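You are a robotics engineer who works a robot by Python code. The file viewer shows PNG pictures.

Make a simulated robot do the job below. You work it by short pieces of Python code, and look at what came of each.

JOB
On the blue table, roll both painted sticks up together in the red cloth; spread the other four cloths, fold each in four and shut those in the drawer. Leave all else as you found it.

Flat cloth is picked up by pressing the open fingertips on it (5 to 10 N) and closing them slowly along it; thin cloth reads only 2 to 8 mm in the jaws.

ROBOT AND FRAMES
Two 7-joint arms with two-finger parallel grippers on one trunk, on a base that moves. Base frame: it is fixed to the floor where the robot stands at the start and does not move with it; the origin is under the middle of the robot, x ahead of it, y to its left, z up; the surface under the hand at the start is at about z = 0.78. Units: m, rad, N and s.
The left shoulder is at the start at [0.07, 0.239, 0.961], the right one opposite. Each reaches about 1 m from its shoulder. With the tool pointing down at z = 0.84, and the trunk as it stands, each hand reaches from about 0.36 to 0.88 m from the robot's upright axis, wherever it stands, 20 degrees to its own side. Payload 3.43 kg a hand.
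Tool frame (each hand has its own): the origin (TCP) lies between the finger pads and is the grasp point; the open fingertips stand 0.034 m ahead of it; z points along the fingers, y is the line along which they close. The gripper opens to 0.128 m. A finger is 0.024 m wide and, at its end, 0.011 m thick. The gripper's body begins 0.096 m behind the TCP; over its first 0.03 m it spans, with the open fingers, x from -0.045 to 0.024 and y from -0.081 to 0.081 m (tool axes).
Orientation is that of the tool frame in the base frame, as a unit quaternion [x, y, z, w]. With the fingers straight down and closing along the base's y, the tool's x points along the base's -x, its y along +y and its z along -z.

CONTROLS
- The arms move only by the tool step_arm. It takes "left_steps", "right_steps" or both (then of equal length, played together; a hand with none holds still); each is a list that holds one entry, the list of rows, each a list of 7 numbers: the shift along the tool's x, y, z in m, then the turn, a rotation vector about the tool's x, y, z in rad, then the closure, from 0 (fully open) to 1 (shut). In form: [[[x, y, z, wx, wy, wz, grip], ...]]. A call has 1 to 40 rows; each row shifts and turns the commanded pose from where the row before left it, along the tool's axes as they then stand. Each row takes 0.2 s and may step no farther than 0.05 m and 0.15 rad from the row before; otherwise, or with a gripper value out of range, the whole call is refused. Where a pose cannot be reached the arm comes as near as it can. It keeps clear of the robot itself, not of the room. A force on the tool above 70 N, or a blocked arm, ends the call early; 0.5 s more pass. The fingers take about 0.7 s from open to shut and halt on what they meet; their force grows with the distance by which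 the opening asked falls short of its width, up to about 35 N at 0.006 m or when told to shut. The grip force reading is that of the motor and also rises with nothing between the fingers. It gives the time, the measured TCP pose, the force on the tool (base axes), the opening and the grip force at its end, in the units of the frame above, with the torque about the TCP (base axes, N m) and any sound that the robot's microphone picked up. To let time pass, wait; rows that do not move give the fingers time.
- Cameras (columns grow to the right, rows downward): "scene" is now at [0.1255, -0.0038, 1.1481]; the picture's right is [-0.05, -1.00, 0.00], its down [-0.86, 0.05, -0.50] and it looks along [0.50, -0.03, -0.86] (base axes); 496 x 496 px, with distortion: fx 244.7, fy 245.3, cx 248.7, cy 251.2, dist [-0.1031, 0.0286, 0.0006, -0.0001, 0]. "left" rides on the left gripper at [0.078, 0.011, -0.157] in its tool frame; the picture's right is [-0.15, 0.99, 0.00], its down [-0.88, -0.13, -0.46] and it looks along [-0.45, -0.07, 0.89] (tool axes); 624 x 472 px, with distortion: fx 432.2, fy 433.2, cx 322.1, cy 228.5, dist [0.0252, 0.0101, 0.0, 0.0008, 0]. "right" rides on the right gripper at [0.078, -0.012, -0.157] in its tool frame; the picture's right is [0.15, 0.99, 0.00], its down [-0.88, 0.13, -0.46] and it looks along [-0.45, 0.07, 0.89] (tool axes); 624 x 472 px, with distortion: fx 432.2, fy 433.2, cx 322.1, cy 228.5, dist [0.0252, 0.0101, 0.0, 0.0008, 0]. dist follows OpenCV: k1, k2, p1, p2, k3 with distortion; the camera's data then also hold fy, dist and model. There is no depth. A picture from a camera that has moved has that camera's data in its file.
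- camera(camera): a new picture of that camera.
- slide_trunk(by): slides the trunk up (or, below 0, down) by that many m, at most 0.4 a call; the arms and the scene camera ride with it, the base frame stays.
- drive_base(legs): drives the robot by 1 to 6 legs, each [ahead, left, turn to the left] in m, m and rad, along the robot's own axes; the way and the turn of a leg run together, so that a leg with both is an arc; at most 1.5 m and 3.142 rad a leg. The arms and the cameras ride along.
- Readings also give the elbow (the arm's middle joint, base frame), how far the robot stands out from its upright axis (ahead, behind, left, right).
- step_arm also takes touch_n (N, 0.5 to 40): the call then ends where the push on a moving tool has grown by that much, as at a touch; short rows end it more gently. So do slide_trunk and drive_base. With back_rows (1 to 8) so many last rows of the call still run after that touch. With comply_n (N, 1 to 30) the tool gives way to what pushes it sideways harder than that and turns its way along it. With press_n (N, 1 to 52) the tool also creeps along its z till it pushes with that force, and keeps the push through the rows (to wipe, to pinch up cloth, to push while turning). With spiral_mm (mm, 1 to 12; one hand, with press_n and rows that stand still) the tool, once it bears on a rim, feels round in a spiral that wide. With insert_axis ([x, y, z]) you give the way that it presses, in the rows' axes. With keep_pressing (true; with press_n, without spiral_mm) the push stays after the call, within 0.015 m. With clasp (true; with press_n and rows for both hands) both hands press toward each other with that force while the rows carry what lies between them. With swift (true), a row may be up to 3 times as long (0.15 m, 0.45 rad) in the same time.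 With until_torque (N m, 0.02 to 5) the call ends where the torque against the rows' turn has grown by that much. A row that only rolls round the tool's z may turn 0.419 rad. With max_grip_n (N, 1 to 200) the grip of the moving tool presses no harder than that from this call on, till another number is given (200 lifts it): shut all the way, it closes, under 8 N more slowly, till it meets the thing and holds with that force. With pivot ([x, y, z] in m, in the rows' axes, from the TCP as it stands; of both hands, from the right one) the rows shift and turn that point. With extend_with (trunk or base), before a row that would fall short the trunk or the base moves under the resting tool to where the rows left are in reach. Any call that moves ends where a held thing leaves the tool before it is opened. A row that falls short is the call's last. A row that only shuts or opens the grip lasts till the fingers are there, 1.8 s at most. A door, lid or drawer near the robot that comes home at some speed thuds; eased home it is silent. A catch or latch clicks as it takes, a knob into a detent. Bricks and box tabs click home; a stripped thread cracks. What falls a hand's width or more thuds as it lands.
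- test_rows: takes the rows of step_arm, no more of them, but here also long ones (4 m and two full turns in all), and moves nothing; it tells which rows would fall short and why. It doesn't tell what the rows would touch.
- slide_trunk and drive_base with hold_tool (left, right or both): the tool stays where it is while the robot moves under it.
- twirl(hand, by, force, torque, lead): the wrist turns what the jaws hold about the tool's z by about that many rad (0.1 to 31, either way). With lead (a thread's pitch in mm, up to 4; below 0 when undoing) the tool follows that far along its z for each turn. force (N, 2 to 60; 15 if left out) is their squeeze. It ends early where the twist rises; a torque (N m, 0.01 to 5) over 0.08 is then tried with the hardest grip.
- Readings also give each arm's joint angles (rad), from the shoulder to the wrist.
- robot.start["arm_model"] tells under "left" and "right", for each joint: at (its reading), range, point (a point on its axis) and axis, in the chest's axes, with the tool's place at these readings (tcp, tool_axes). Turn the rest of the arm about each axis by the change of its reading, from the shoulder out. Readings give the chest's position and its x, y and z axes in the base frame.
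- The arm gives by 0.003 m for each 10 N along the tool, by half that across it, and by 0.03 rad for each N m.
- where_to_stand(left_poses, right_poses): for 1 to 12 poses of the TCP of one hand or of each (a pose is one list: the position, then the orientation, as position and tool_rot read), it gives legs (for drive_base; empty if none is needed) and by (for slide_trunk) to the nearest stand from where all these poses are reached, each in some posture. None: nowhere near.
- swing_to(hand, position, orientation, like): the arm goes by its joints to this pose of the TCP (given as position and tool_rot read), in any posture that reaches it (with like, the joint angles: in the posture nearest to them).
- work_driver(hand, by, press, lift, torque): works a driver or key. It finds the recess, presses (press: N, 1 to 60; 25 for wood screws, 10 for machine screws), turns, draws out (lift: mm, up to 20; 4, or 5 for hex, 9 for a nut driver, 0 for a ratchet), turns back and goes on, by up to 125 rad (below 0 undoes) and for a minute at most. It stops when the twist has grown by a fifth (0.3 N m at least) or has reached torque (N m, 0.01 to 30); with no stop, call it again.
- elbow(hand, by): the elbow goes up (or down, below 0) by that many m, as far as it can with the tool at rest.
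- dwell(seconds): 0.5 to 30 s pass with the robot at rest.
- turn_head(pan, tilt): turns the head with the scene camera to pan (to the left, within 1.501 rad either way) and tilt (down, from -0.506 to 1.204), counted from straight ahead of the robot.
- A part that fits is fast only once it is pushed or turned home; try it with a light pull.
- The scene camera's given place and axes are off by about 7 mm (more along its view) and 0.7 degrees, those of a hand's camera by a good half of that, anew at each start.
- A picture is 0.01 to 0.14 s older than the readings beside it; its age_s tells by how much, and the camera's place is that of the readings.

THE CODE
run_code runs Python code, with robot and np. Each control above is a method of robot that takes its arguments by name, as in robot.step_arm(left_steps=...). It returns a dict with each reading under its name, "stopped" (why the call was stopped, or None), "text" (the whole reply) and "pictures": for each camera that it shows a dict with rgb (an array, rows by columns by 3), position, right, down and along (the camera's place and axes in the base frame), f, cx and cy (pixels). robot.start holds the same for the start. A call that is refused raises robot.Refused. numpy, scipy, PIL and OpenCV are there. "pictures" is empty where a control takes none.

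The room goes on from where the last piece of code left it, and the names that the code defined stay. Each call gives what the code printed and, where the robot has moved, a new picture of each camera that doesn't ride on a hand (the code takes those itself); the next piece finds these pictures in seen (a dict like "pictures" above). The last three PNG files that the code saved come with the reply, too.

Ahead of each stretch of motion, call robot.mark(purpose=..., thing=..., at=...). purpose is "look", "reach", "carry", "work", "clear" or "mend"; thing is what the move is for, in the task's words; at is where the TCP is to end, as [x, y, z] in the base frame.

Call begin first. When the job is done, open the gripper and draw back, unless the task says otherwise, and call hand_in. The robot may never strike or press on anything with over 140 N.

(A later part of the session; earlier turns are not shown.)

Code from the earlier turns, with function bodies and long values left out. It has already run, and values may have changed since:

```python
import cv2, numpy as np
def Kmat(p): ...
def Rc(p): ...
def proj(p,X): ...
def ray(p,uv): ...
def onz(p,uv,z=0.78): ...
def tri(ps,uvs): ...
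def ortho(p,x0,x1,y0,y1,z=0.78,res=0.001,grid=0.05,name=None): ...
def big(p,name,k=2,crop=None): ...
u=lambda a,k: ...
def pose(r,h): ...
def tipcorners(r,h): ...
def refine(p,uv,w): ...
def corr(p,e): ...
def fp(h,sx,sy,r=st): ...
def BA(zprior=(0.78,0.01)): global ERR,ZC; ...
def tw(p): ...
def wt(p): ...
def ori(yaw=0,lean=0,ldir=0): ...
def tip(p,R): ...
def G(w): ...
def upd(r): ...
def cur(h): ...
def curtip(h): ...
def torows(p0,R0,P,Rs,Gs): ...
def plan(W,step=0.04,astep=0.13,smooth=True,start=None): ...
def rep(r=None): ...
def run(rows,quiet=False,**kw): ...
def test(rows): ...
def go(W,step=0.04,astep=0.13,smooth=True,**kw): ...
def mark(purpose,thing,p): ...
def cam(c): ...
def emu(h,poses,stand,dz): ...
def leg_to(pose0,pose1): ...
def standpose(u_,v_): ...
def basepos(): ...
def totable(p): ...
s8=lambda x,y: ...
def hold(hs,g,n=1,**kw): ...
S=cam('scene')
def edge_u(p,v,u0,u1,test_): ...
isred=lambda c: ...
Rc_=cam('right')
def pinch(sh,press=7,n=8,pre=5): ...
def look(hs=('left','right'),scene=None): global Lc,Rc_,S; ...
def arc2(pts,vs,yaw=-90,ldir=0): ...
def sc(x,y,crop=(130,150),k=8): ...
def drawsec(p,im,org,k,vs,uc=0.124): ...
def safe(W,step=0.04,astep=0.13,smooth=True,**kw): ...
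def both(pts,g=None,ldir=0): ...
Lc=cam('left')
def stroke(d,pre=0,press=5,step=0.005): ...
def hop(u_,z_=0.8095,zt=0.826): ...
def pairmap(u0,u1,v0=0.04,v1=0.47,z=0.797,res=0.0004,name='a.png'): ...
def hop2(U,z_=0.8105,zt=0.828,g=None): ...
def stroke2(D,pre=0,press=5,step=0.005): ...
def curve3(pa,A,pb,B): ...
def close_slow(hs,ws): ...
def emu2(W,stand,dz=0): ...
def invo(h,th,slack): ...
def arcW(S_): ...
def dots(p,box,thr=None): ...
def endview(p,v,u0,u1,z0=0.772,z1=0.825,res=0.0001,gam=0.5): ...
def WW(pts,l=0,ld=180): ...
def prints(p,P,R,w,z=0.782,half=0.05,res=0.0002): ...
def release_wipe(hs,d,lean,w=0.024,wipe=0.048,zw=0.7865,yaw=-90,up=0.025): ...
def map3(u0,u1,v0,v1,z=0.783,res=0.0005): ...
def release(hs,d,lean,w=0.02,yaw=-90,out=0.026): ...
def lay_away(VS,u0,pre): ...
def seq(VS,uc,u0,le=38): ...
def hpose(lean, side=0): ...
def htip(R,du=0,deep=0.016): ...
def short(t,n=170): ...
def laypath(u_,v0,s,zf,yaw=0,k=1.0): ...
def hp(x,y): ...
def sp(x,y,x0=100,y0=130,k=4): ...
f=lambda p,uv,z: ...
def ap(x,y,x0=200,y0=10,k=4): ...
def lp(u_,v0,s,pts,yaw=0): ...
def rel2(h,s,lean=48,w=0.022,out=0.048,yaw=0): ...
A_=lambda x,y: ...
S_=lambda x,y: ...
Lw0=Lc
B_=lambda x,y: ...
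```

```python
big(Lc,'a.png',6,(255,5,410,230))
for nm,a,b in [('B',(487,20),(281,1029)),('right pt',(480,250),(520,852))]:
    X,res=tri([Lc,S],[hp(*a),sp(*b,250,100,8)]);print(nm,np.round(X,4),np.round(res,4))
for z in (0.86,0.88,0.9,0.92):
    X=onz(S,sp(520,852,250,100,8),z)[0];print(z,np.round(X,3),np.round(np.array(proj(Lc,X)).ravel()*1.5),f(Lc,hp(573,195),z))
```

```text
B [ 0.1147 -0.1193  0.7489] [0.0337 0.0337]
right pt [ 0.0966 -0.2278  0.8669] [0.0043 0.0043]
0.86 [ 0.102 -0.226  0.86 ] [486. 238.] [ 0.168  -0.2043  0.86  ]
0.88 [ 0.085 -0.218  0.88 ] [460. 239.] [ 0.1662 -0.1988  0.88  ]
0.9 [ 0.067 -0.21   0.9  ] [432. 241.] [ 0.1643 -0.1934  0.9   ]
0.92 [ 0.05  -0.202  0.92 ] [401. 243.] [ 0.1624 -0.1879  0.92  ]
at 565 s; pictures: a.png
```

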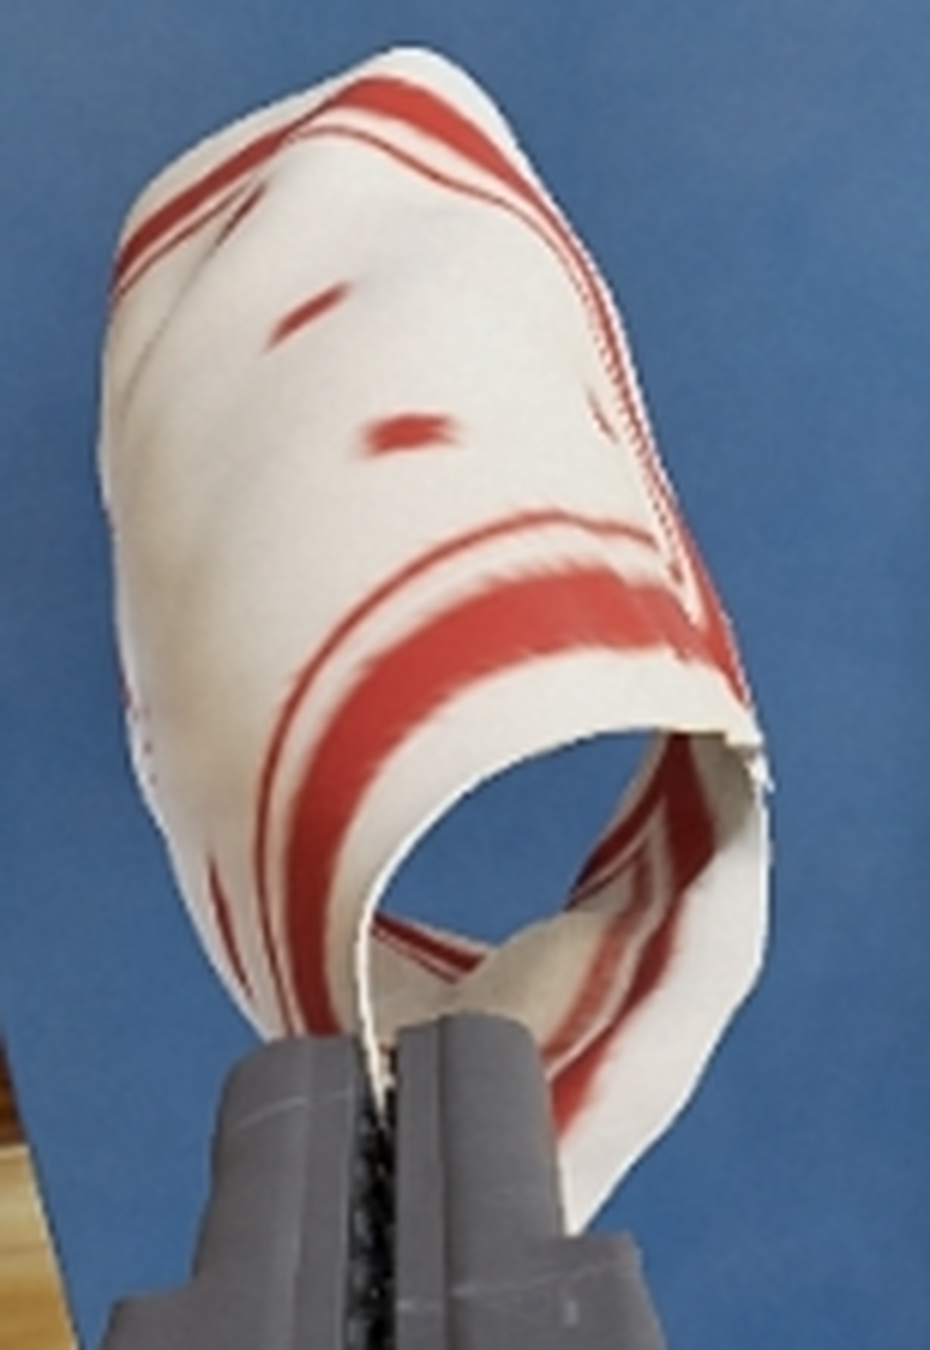

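```python
mark('mend','white cloth',[0.125,0.03,0.90])
safe({'left':[([0.122,-0.23,1.128],ori(-135),None),([0.125,-0.255,1.115],ori(-151),None)]},[0.016,0.012],0.1)
pts=[(-0.25,1.098),(-0.225,1.078),(-0.17,1.04),(-0.10,0.99),(-0.03,0.94),(0.03,0.905)]
RW=[([0.288,-0.282,0.85],ori(0),None)]*3+[([0.26,-0.28,0.865],ori(-20),G(0.07)),([0.20,-0.25,0.875],ori(-60),G(0.045)),([0.14,-0.21,0.87],ori(-90),G(0.03))]
safe({'left':[([0.125,v_,z_],ori(-151),None) for v_,z_ in pts],'right':RW},[0.01,0.014,0.022,0.026,0.026,0.022],0.15)
look(scene=(215,160,335,250,10))
```

```text
NOT RUN: left hand would fall short: row 11, 12 (row 11: joint 2 at its end (1 is at the shoulder); short by 0.007 m and 0.07 rad; the last pose is in reach with the trunk moved by 0.2 m; with extend_with the robot looks for a place from which the rows are in reach)
l tip [0.1243 0.0311 0.9055] z [ 0.  0. -1.] y [ 0.49 -0.87 -0.  ] F [0.  0.  0.5] open 0.0016 gf 35.0
r tip [ 0.1396 -0.2099  0.8702] z [ 0. -0. -1.] y [1. 0. 0.] F [ 0.4 -0.2 -0.3] open 0.0315 gf 0.2
t=572.6
at 573 s; pictures: scene, h.png, s.png
```

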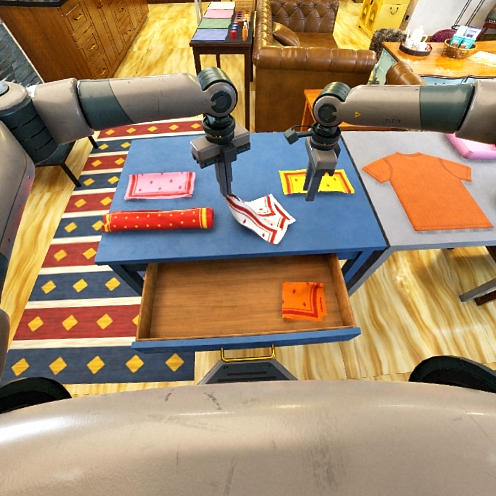

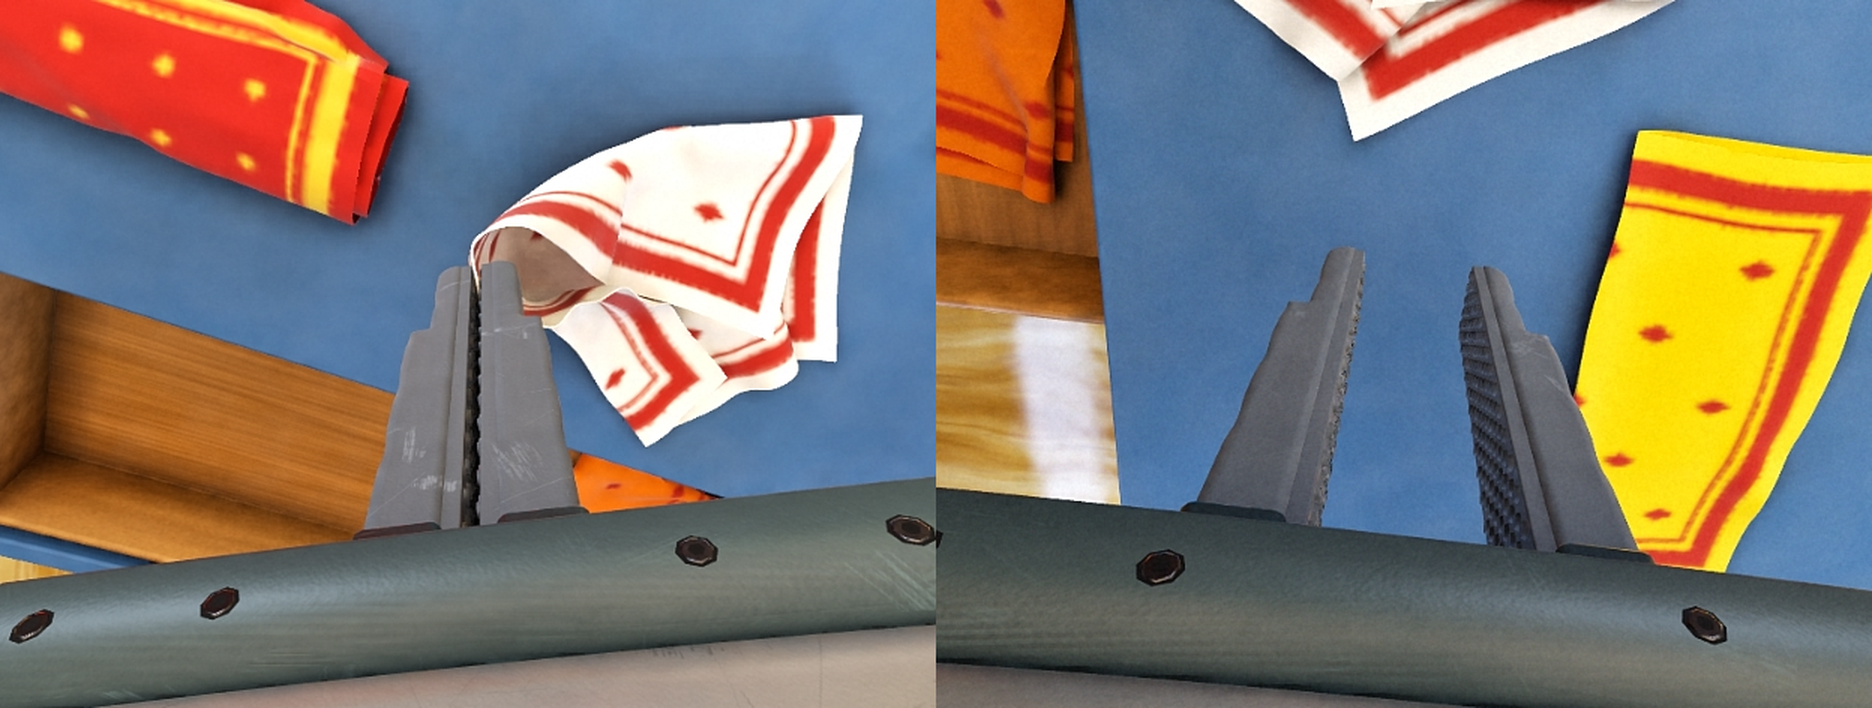

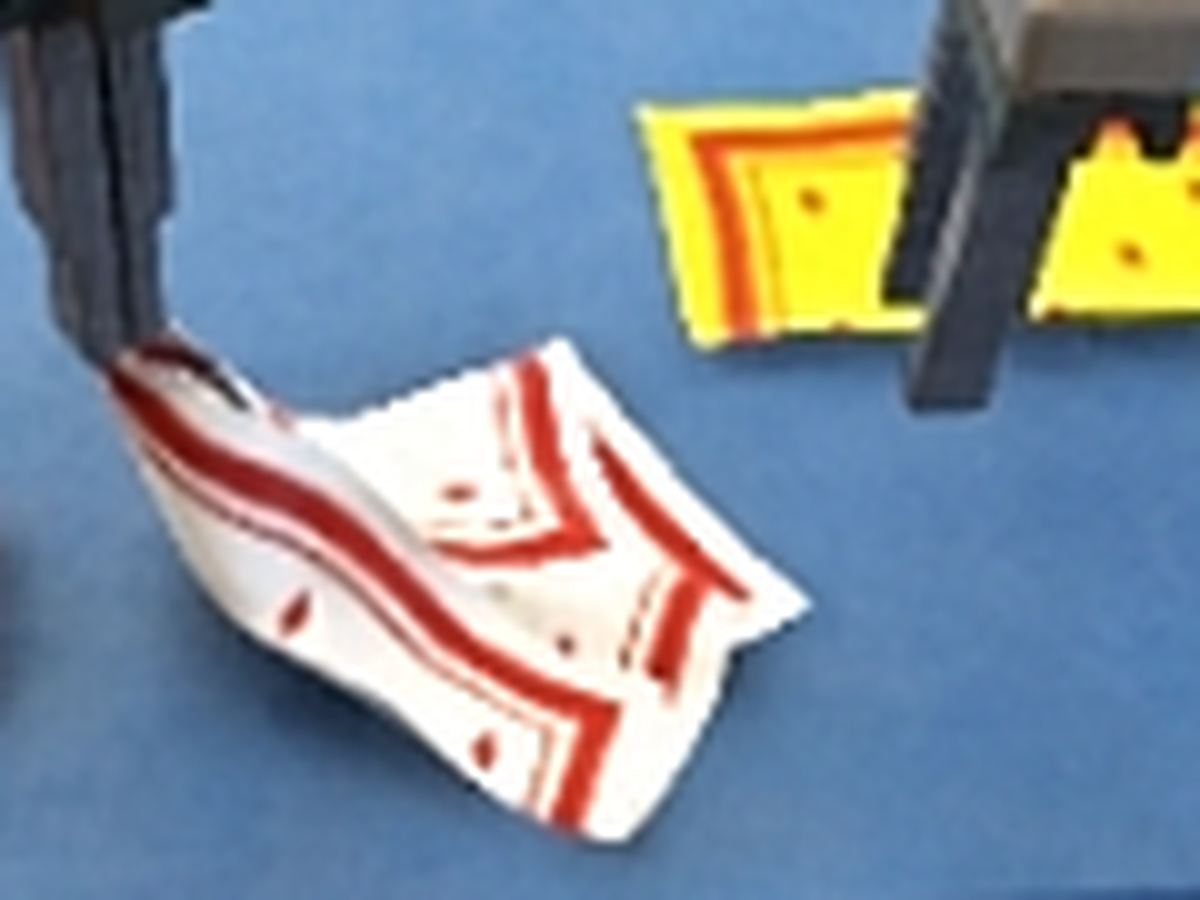

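```python
S_=lambda x,y:sp(x,y,215,160,10)
for nm,a,b in [('C red',(700,379),(618,706)),('A red',(758,316),(605,545)),('near fold',(646,447),(620,843)),('B',(836,361),(812,604)),('far fold',(862,116),(560,338)),('dot',(615,380),(486,750))]:
    X,res=tri([Lc,S],[hp(*a),S_(*b)]);print(nm,np.round(X,4),np.round(res,4))
big(Lc,'a.png',6,(360,150,570,310))
ortho(Lc,0.0,0.24,-0.2,0.04,0.788,0.00025,0.02,'b.png')
Lw1=Lc
```

```text
C red [ 0.0744 -0.1173  0.7843] [0.0008 0.0008]
A red [ 0.124  -0.1167  0.8016] [0.0004 0.0004]
near fold [ 0.023  -0.1111  0.7856] [0.0002 0.0002]
B [ 0.1111 -0.1829  0.7831] [0.0007 0.0007]
far fold [ 0.2225 -0.1128  0.7915] [0. 0.]
dot [ 0.0579 -0.0737  0.7865] [0.0003 0.0003]
at 573 s; pictures: a.png, b.png
```

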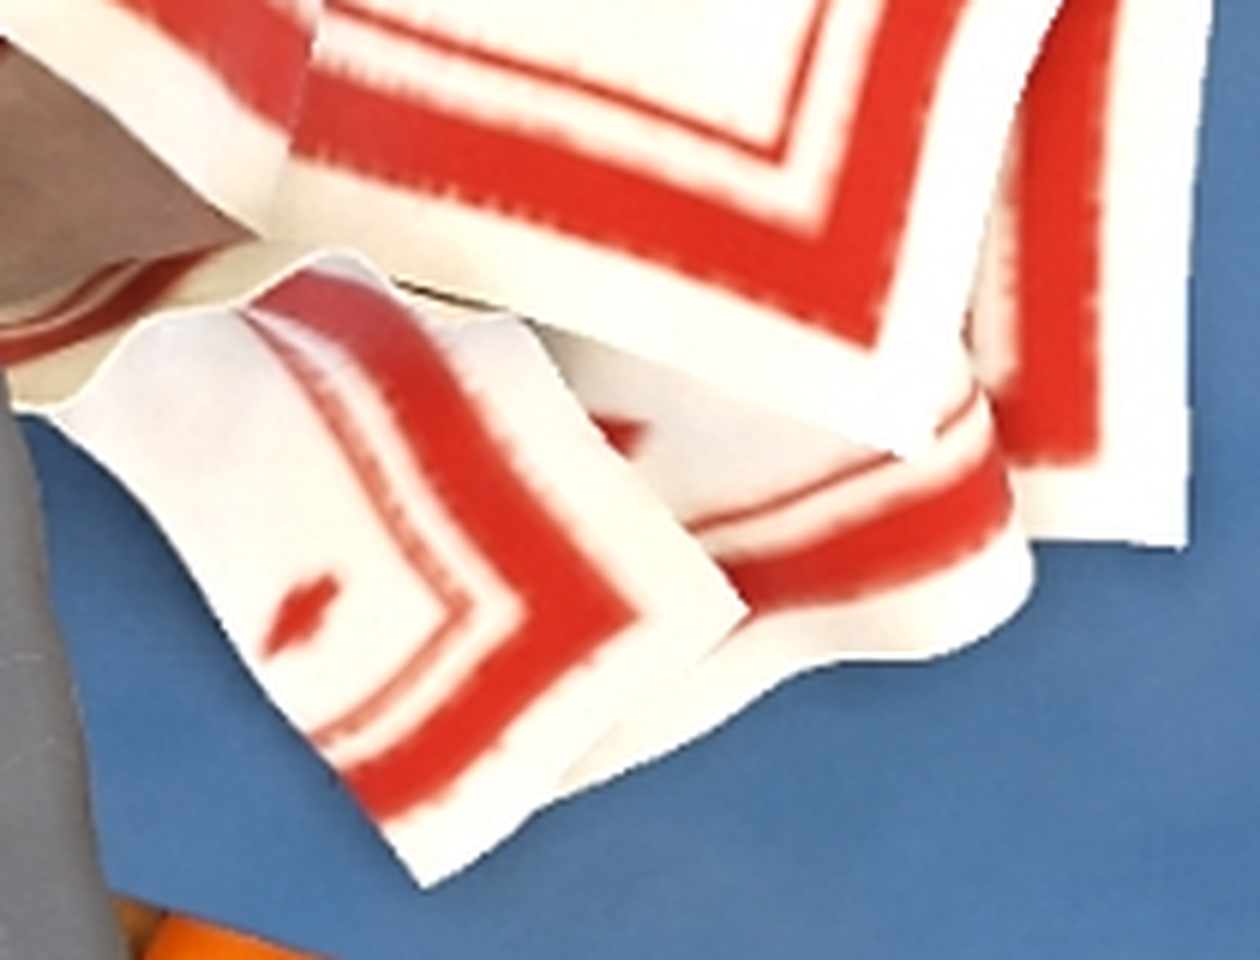

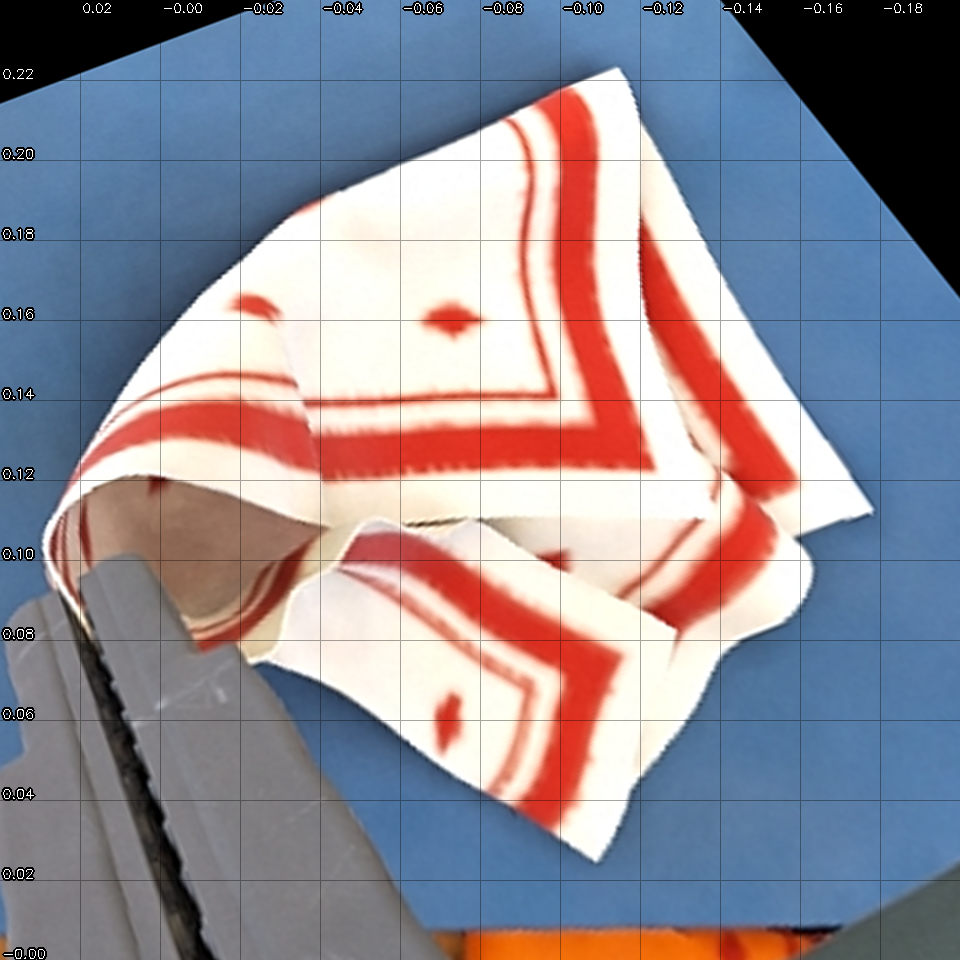

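```python
mark('mend','white cloth',[0.065,-0.109,0.782])
r=safe({'right':[([0.085,-0.135,0.845],ori(-107),G(0.03)),([0.065,-0.109,0.812],ori(-113),G(0.03))]},[0.03,0.02])
look()
big(Rc_,'a.png',4,(170,40,470,300))
ortho(Rc_,0.0,0.16,-0.2,-0.02,0.785,0.0002,0.02,'b.png')
```

```text
l tip [0.1243 0.0315 0.9055] z [ 0.  0. -1.] y [ 0.49 -0.87 -0.  ] F [ 0.1 -0.4  0.4] open 0.0016 gf 35.3
r tip [ 0.0653 -0.1095  0.8116] z [-0.  0. -1.] y [ 0.92 -0.4  -0.  ] F [-0.3 -0.5  0.2] open 0.0315 gf 0.1
t=575.3
at 575 s; pictures: scene, h.png, a.png, b.png
```

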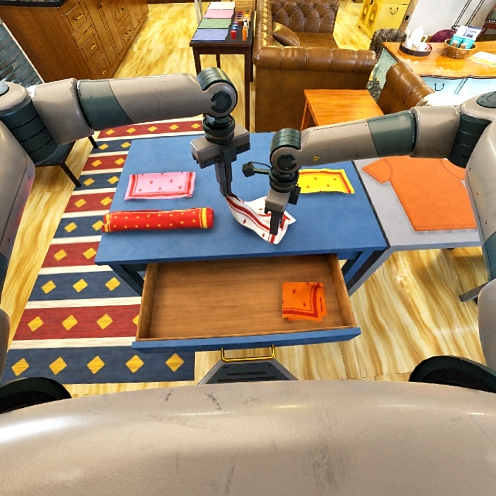

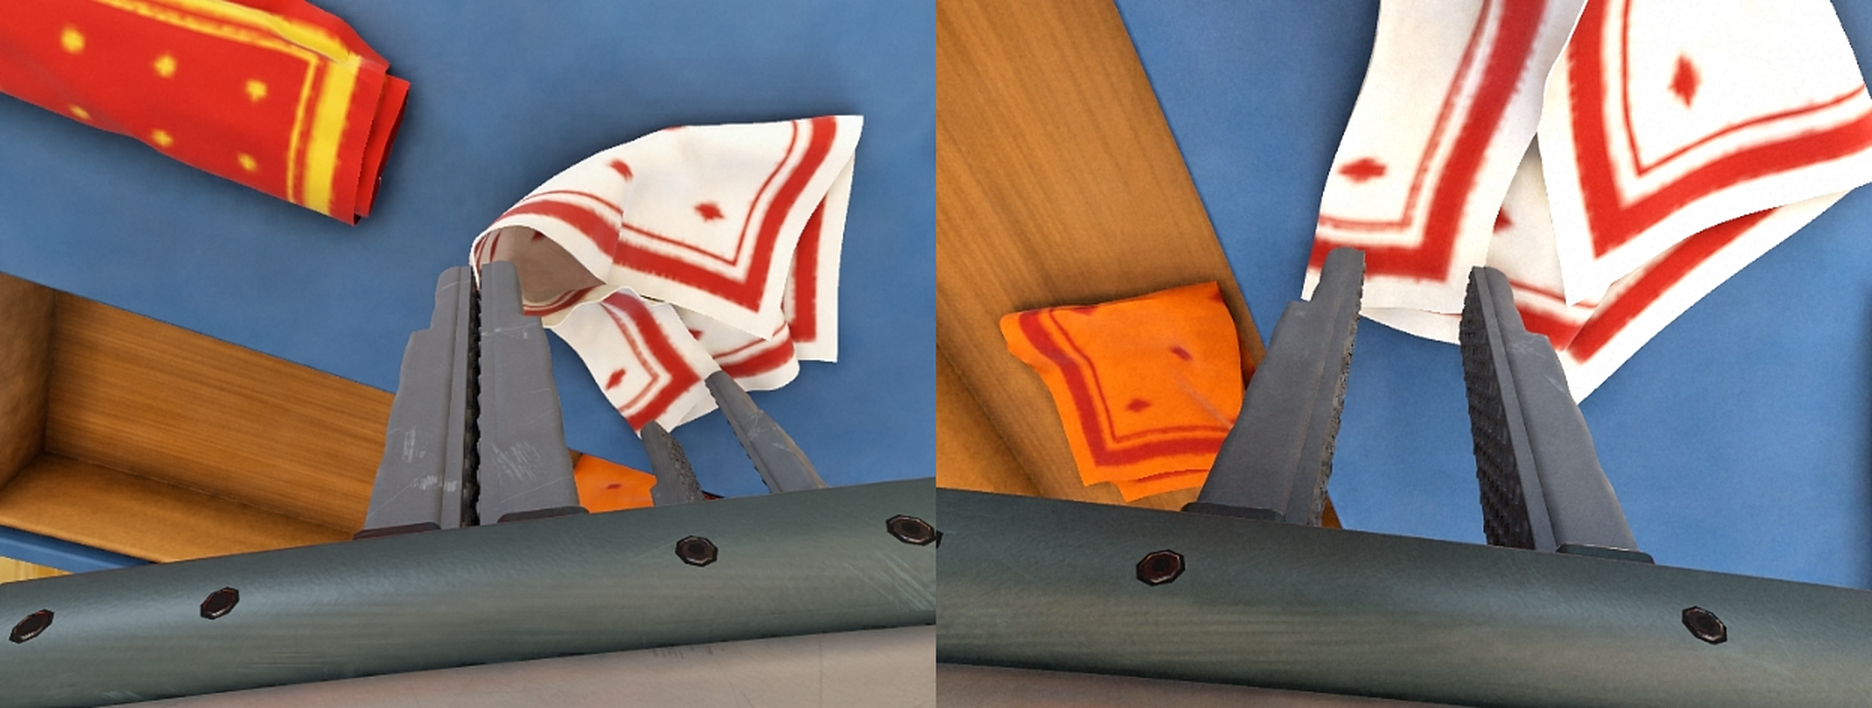

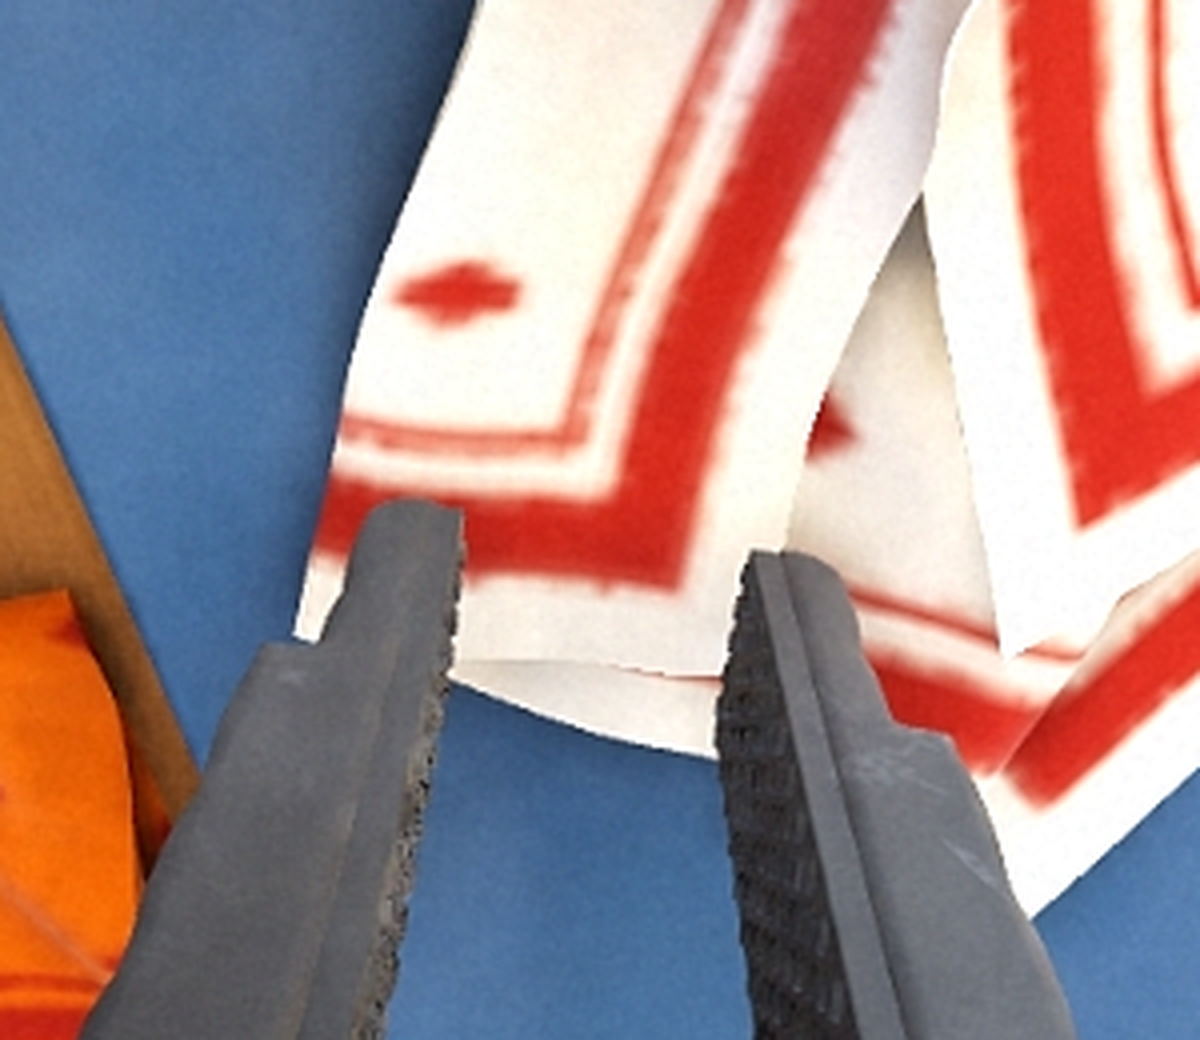

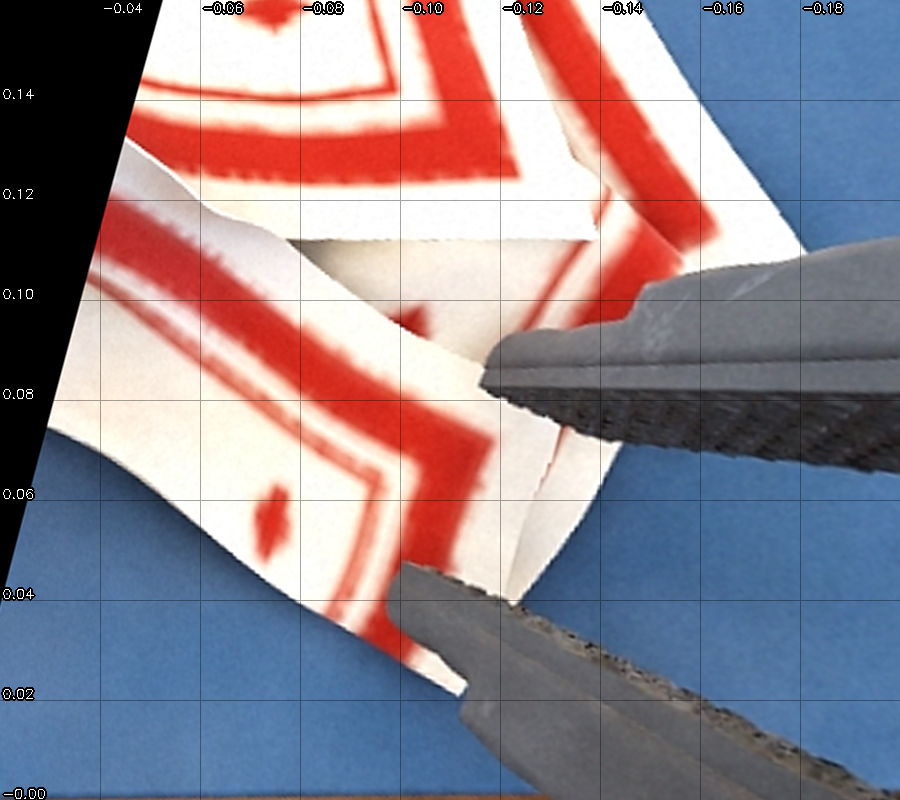

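```python
r=safe({'right':[([0.062,-0.111,0.80],ori(-113),None),([0.062,-0.111,0.7855],ori(-113),None)]},[0.012,0.007])
if r: pinch({'right':[0,0,0]},pre=3,n=7,press=6)
look()
big(Rc_,'a.png',4,(170,40,470,300));big(Lc,'b.png',6,(360,150,570,310))
```

```text
l tip [0.1243 0.0315 0.9055] z [ 0.  0. -1.] y [ 0.49 -0.87 -0.  ] F [ 0.2 -0.4  0.2] open 0.0016 gf 35.0
r tip [ 0.0625 -0.1107  0.7854] z [-0. -0. -1.] y [ 0.92 -0.39 -0.  ] F [ 0.3 -0.5  0.7] open 0.0285 gf 0.0
t=577.2
  t=581.3 right joints allow a turn about the tool's z of: [2.793, -3.142]
l tip [0.1242 0.0315 0.9056] z [ 0.  0. -1.] y [ 0.49 -0.87 -0.  ] F [-0.  -0.4  0.1] open 0.0016 gf 35.0
r tip [ 0.0625 -0.1105  0.7819] z [-0. -0. -1.] y [ 0.92 -0.39 -0.  ] F [-0.  -1.1  7.1] open 0.0018 gf 35.0
at 581 s; pictures: scene, h.png, a.png, b.png
```

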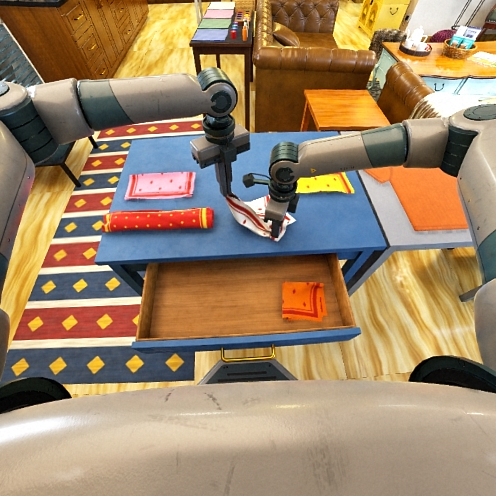

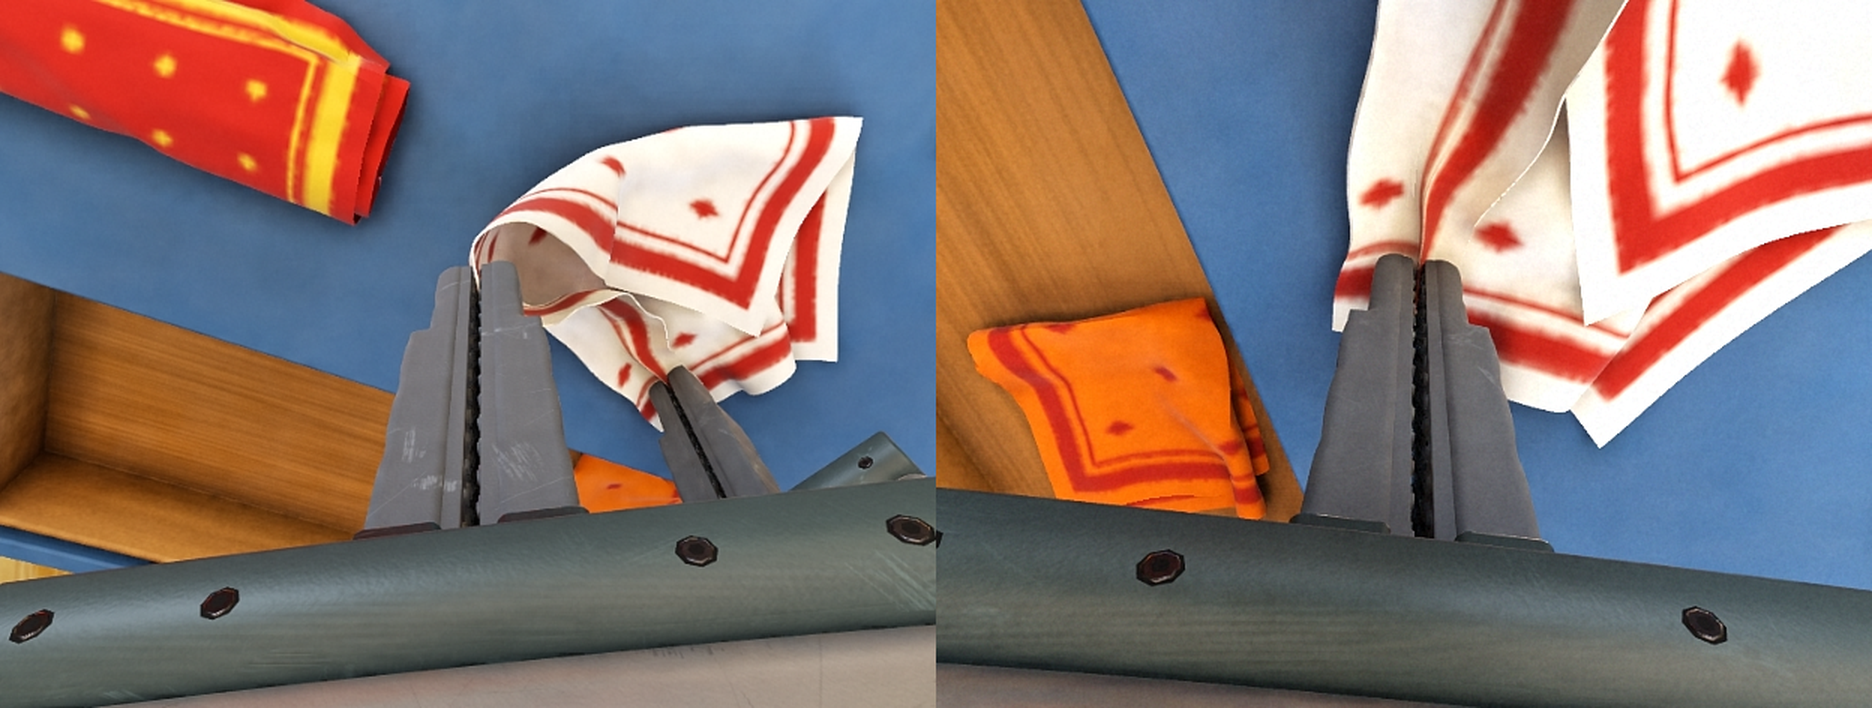

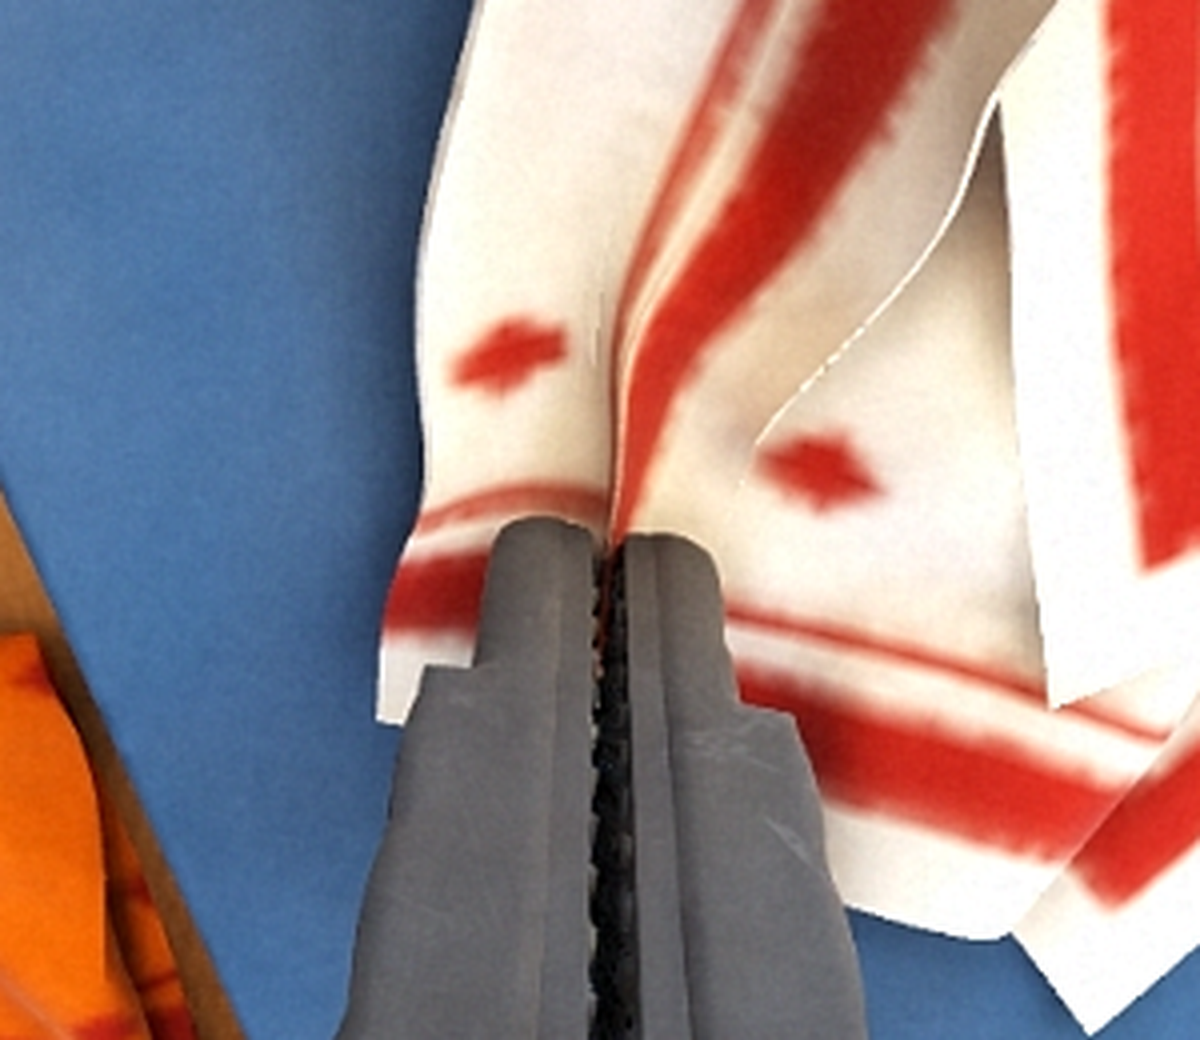

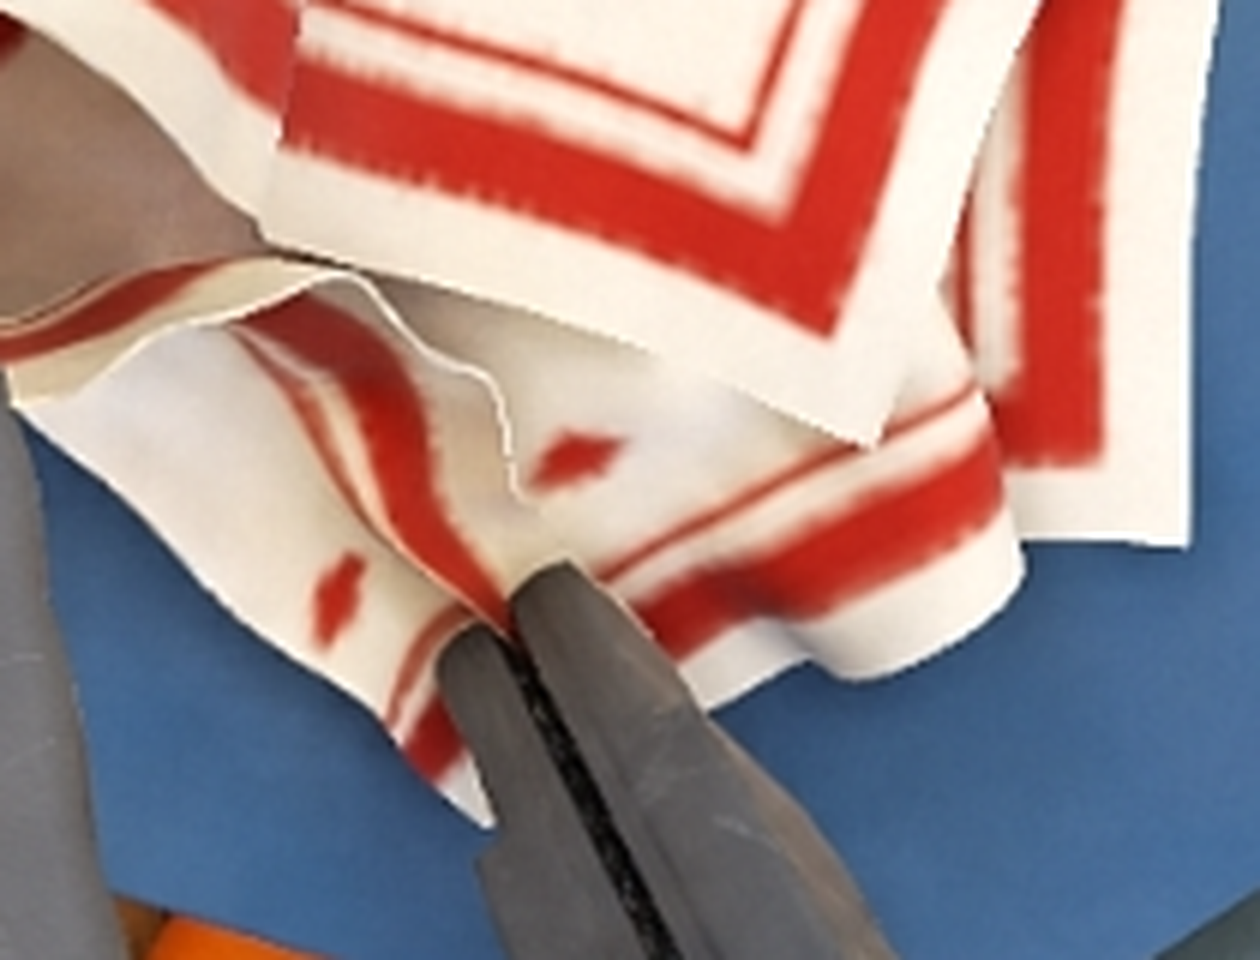

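```python
mark('mend','white cloth',[0.12,-0.23,1.035])
W={'left':[([0.124,0.03,0.915],ori(-146),None),([0.122,0.015,0.96],ori(-120),None),([0.12,-0.015,1.015],ori(-95),None),([0.12,-0.03,1.04],ori(-90),None)],
   'right':[([0.066,-0.116,0.825],ori(-110),None),([0.09,-0.165,0.92],ori(-100),None),([0.115,-0.212,1.01],ori(-92),None),([0.12,-0.233,1.043],ori(-90),None)]}
r=safe(W,[0.015,0.028,0.028,0.016])
look(scene=(230,120,370,250,8))
```

```text
l tip [ 0.1197 -0.0307  1.0404] z [-0.  0. -1.] y [ 1.   -0.01 -0.  ] F [ 0.3  0.5 -0.4] open 0.0016 gf 34.9
r tip [ 0.1189 -0.2326  1.0409] z [-0. -0. -1.] y [ 1. -0. -0.] F [ 0.4 -0.2  0.3] open 0.0018 gf 35.3
t=585.5
at 587 s; pictures: scene, h.png, s.png
```

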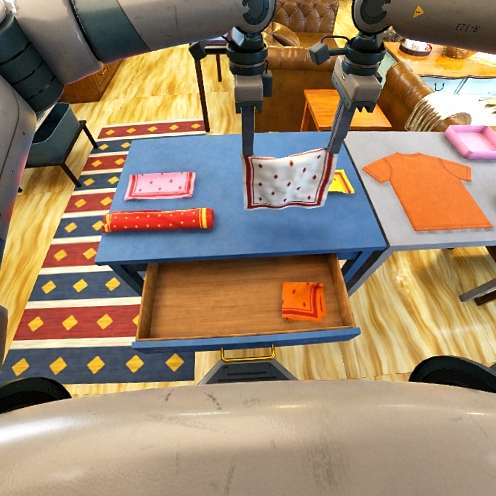

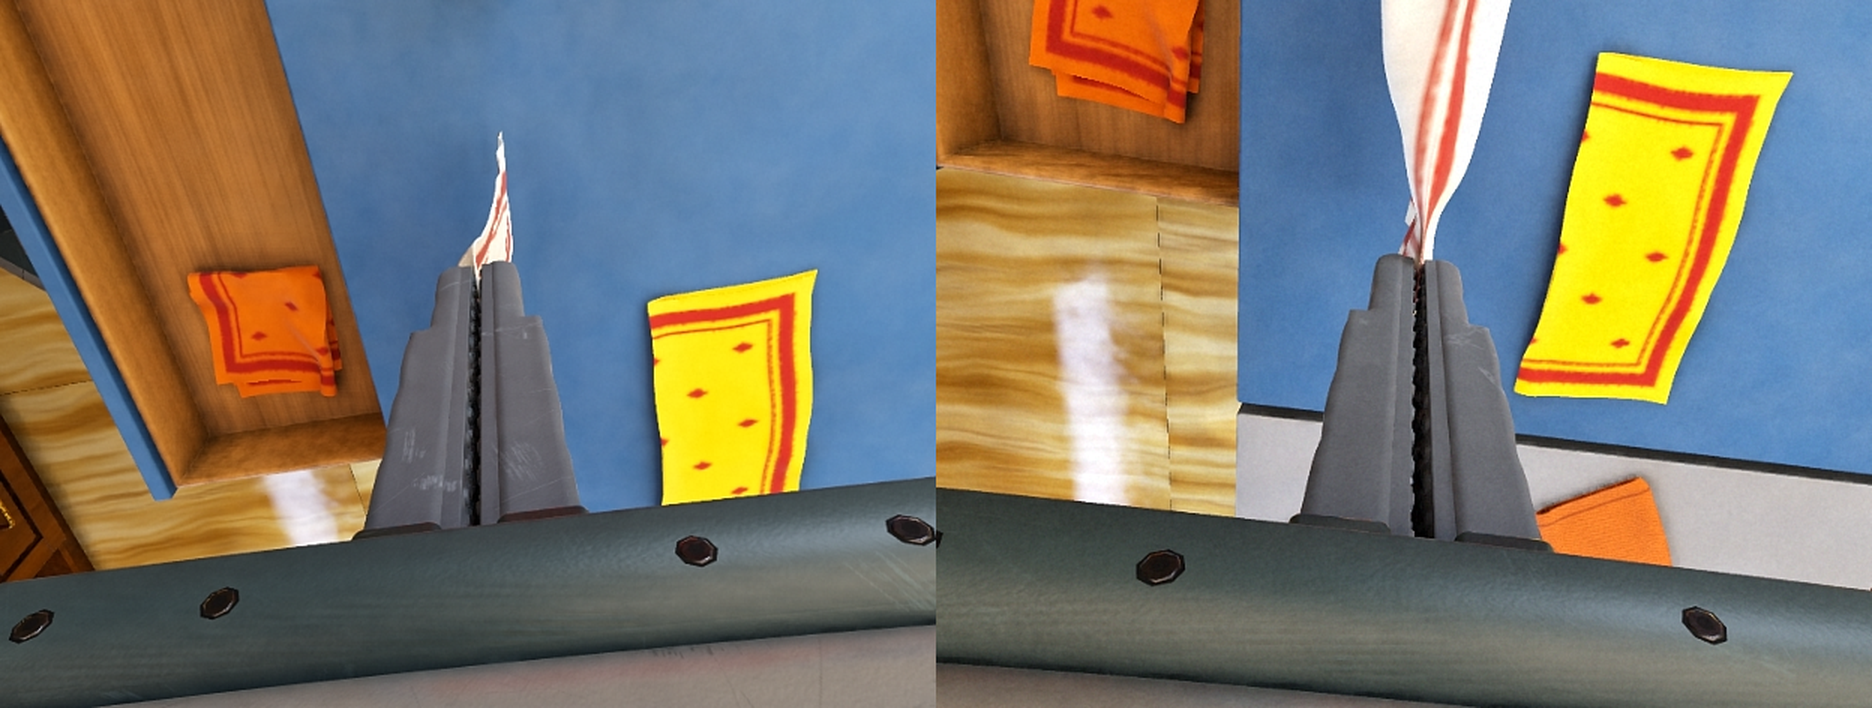

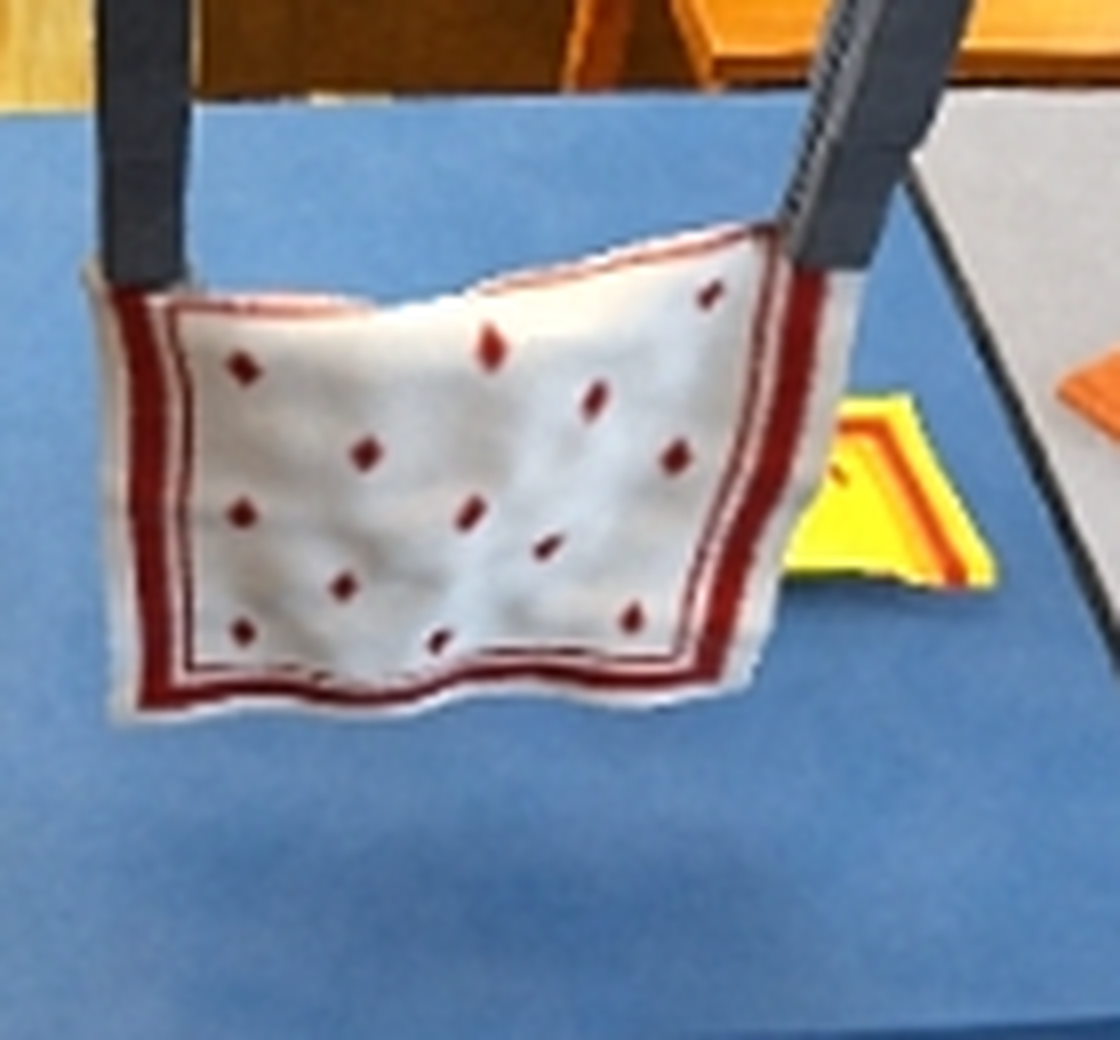

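```python
S_=lambda x,y:sp(x,y,230,120,8)
X,res=tri([Lc,S],[hp(500,132),S_(108,724)]);print(np.round(X,4),np.round(res,4))
X,res=tri([Rc_,S],[hp(1406-936,223),S_(750,687)]);print(np.round(X,4),np.round(res,4))
big(Rc_,'a.png',5,(270,0,400,220));big(Lc,'b.png',6,(280,70,380,220))
for q in [(108,724),(750,687),(80,260),(865,268),(145,708),(718,683)]:
    print(q,[f(S,S_(*q),z) for z in (0.81,0.83)] if q[1]>400 else f(S,S_(*q),1.045))
```

```text
[ 0.1325 -0.0163  0.8171] [0.0003 0.0003]
[ 0.117  -0.2649  0.8443] [0.0049 0.0049]
(108, 724) [array([ 0.1386, -0.0166,  0.81  ]), array([ 0.1217, -0.0163,  0.83  ])]
(750, 687) [array([ 0.1461, -0.275 ,  0.81  ]), array([ 0.1289, -0.266 ,  0.83  ])]
(80, 260) [ 0.1131 -0.0122  1.045 ]
(865, 268) [ 0.1022 -0.2394  1.045 ]
(145, 708) [array([ 0.146 , -0.0315,  0.81  ]), array([ 0.1289, -0.0308,  0.83  ])]
(718, 683) [array([ 0.1487, -0.2623,  0.81  ]), array([ 0.1314, -0.2538,  0.83  ])]
at 587 s; pictures: a.png, b.png
```

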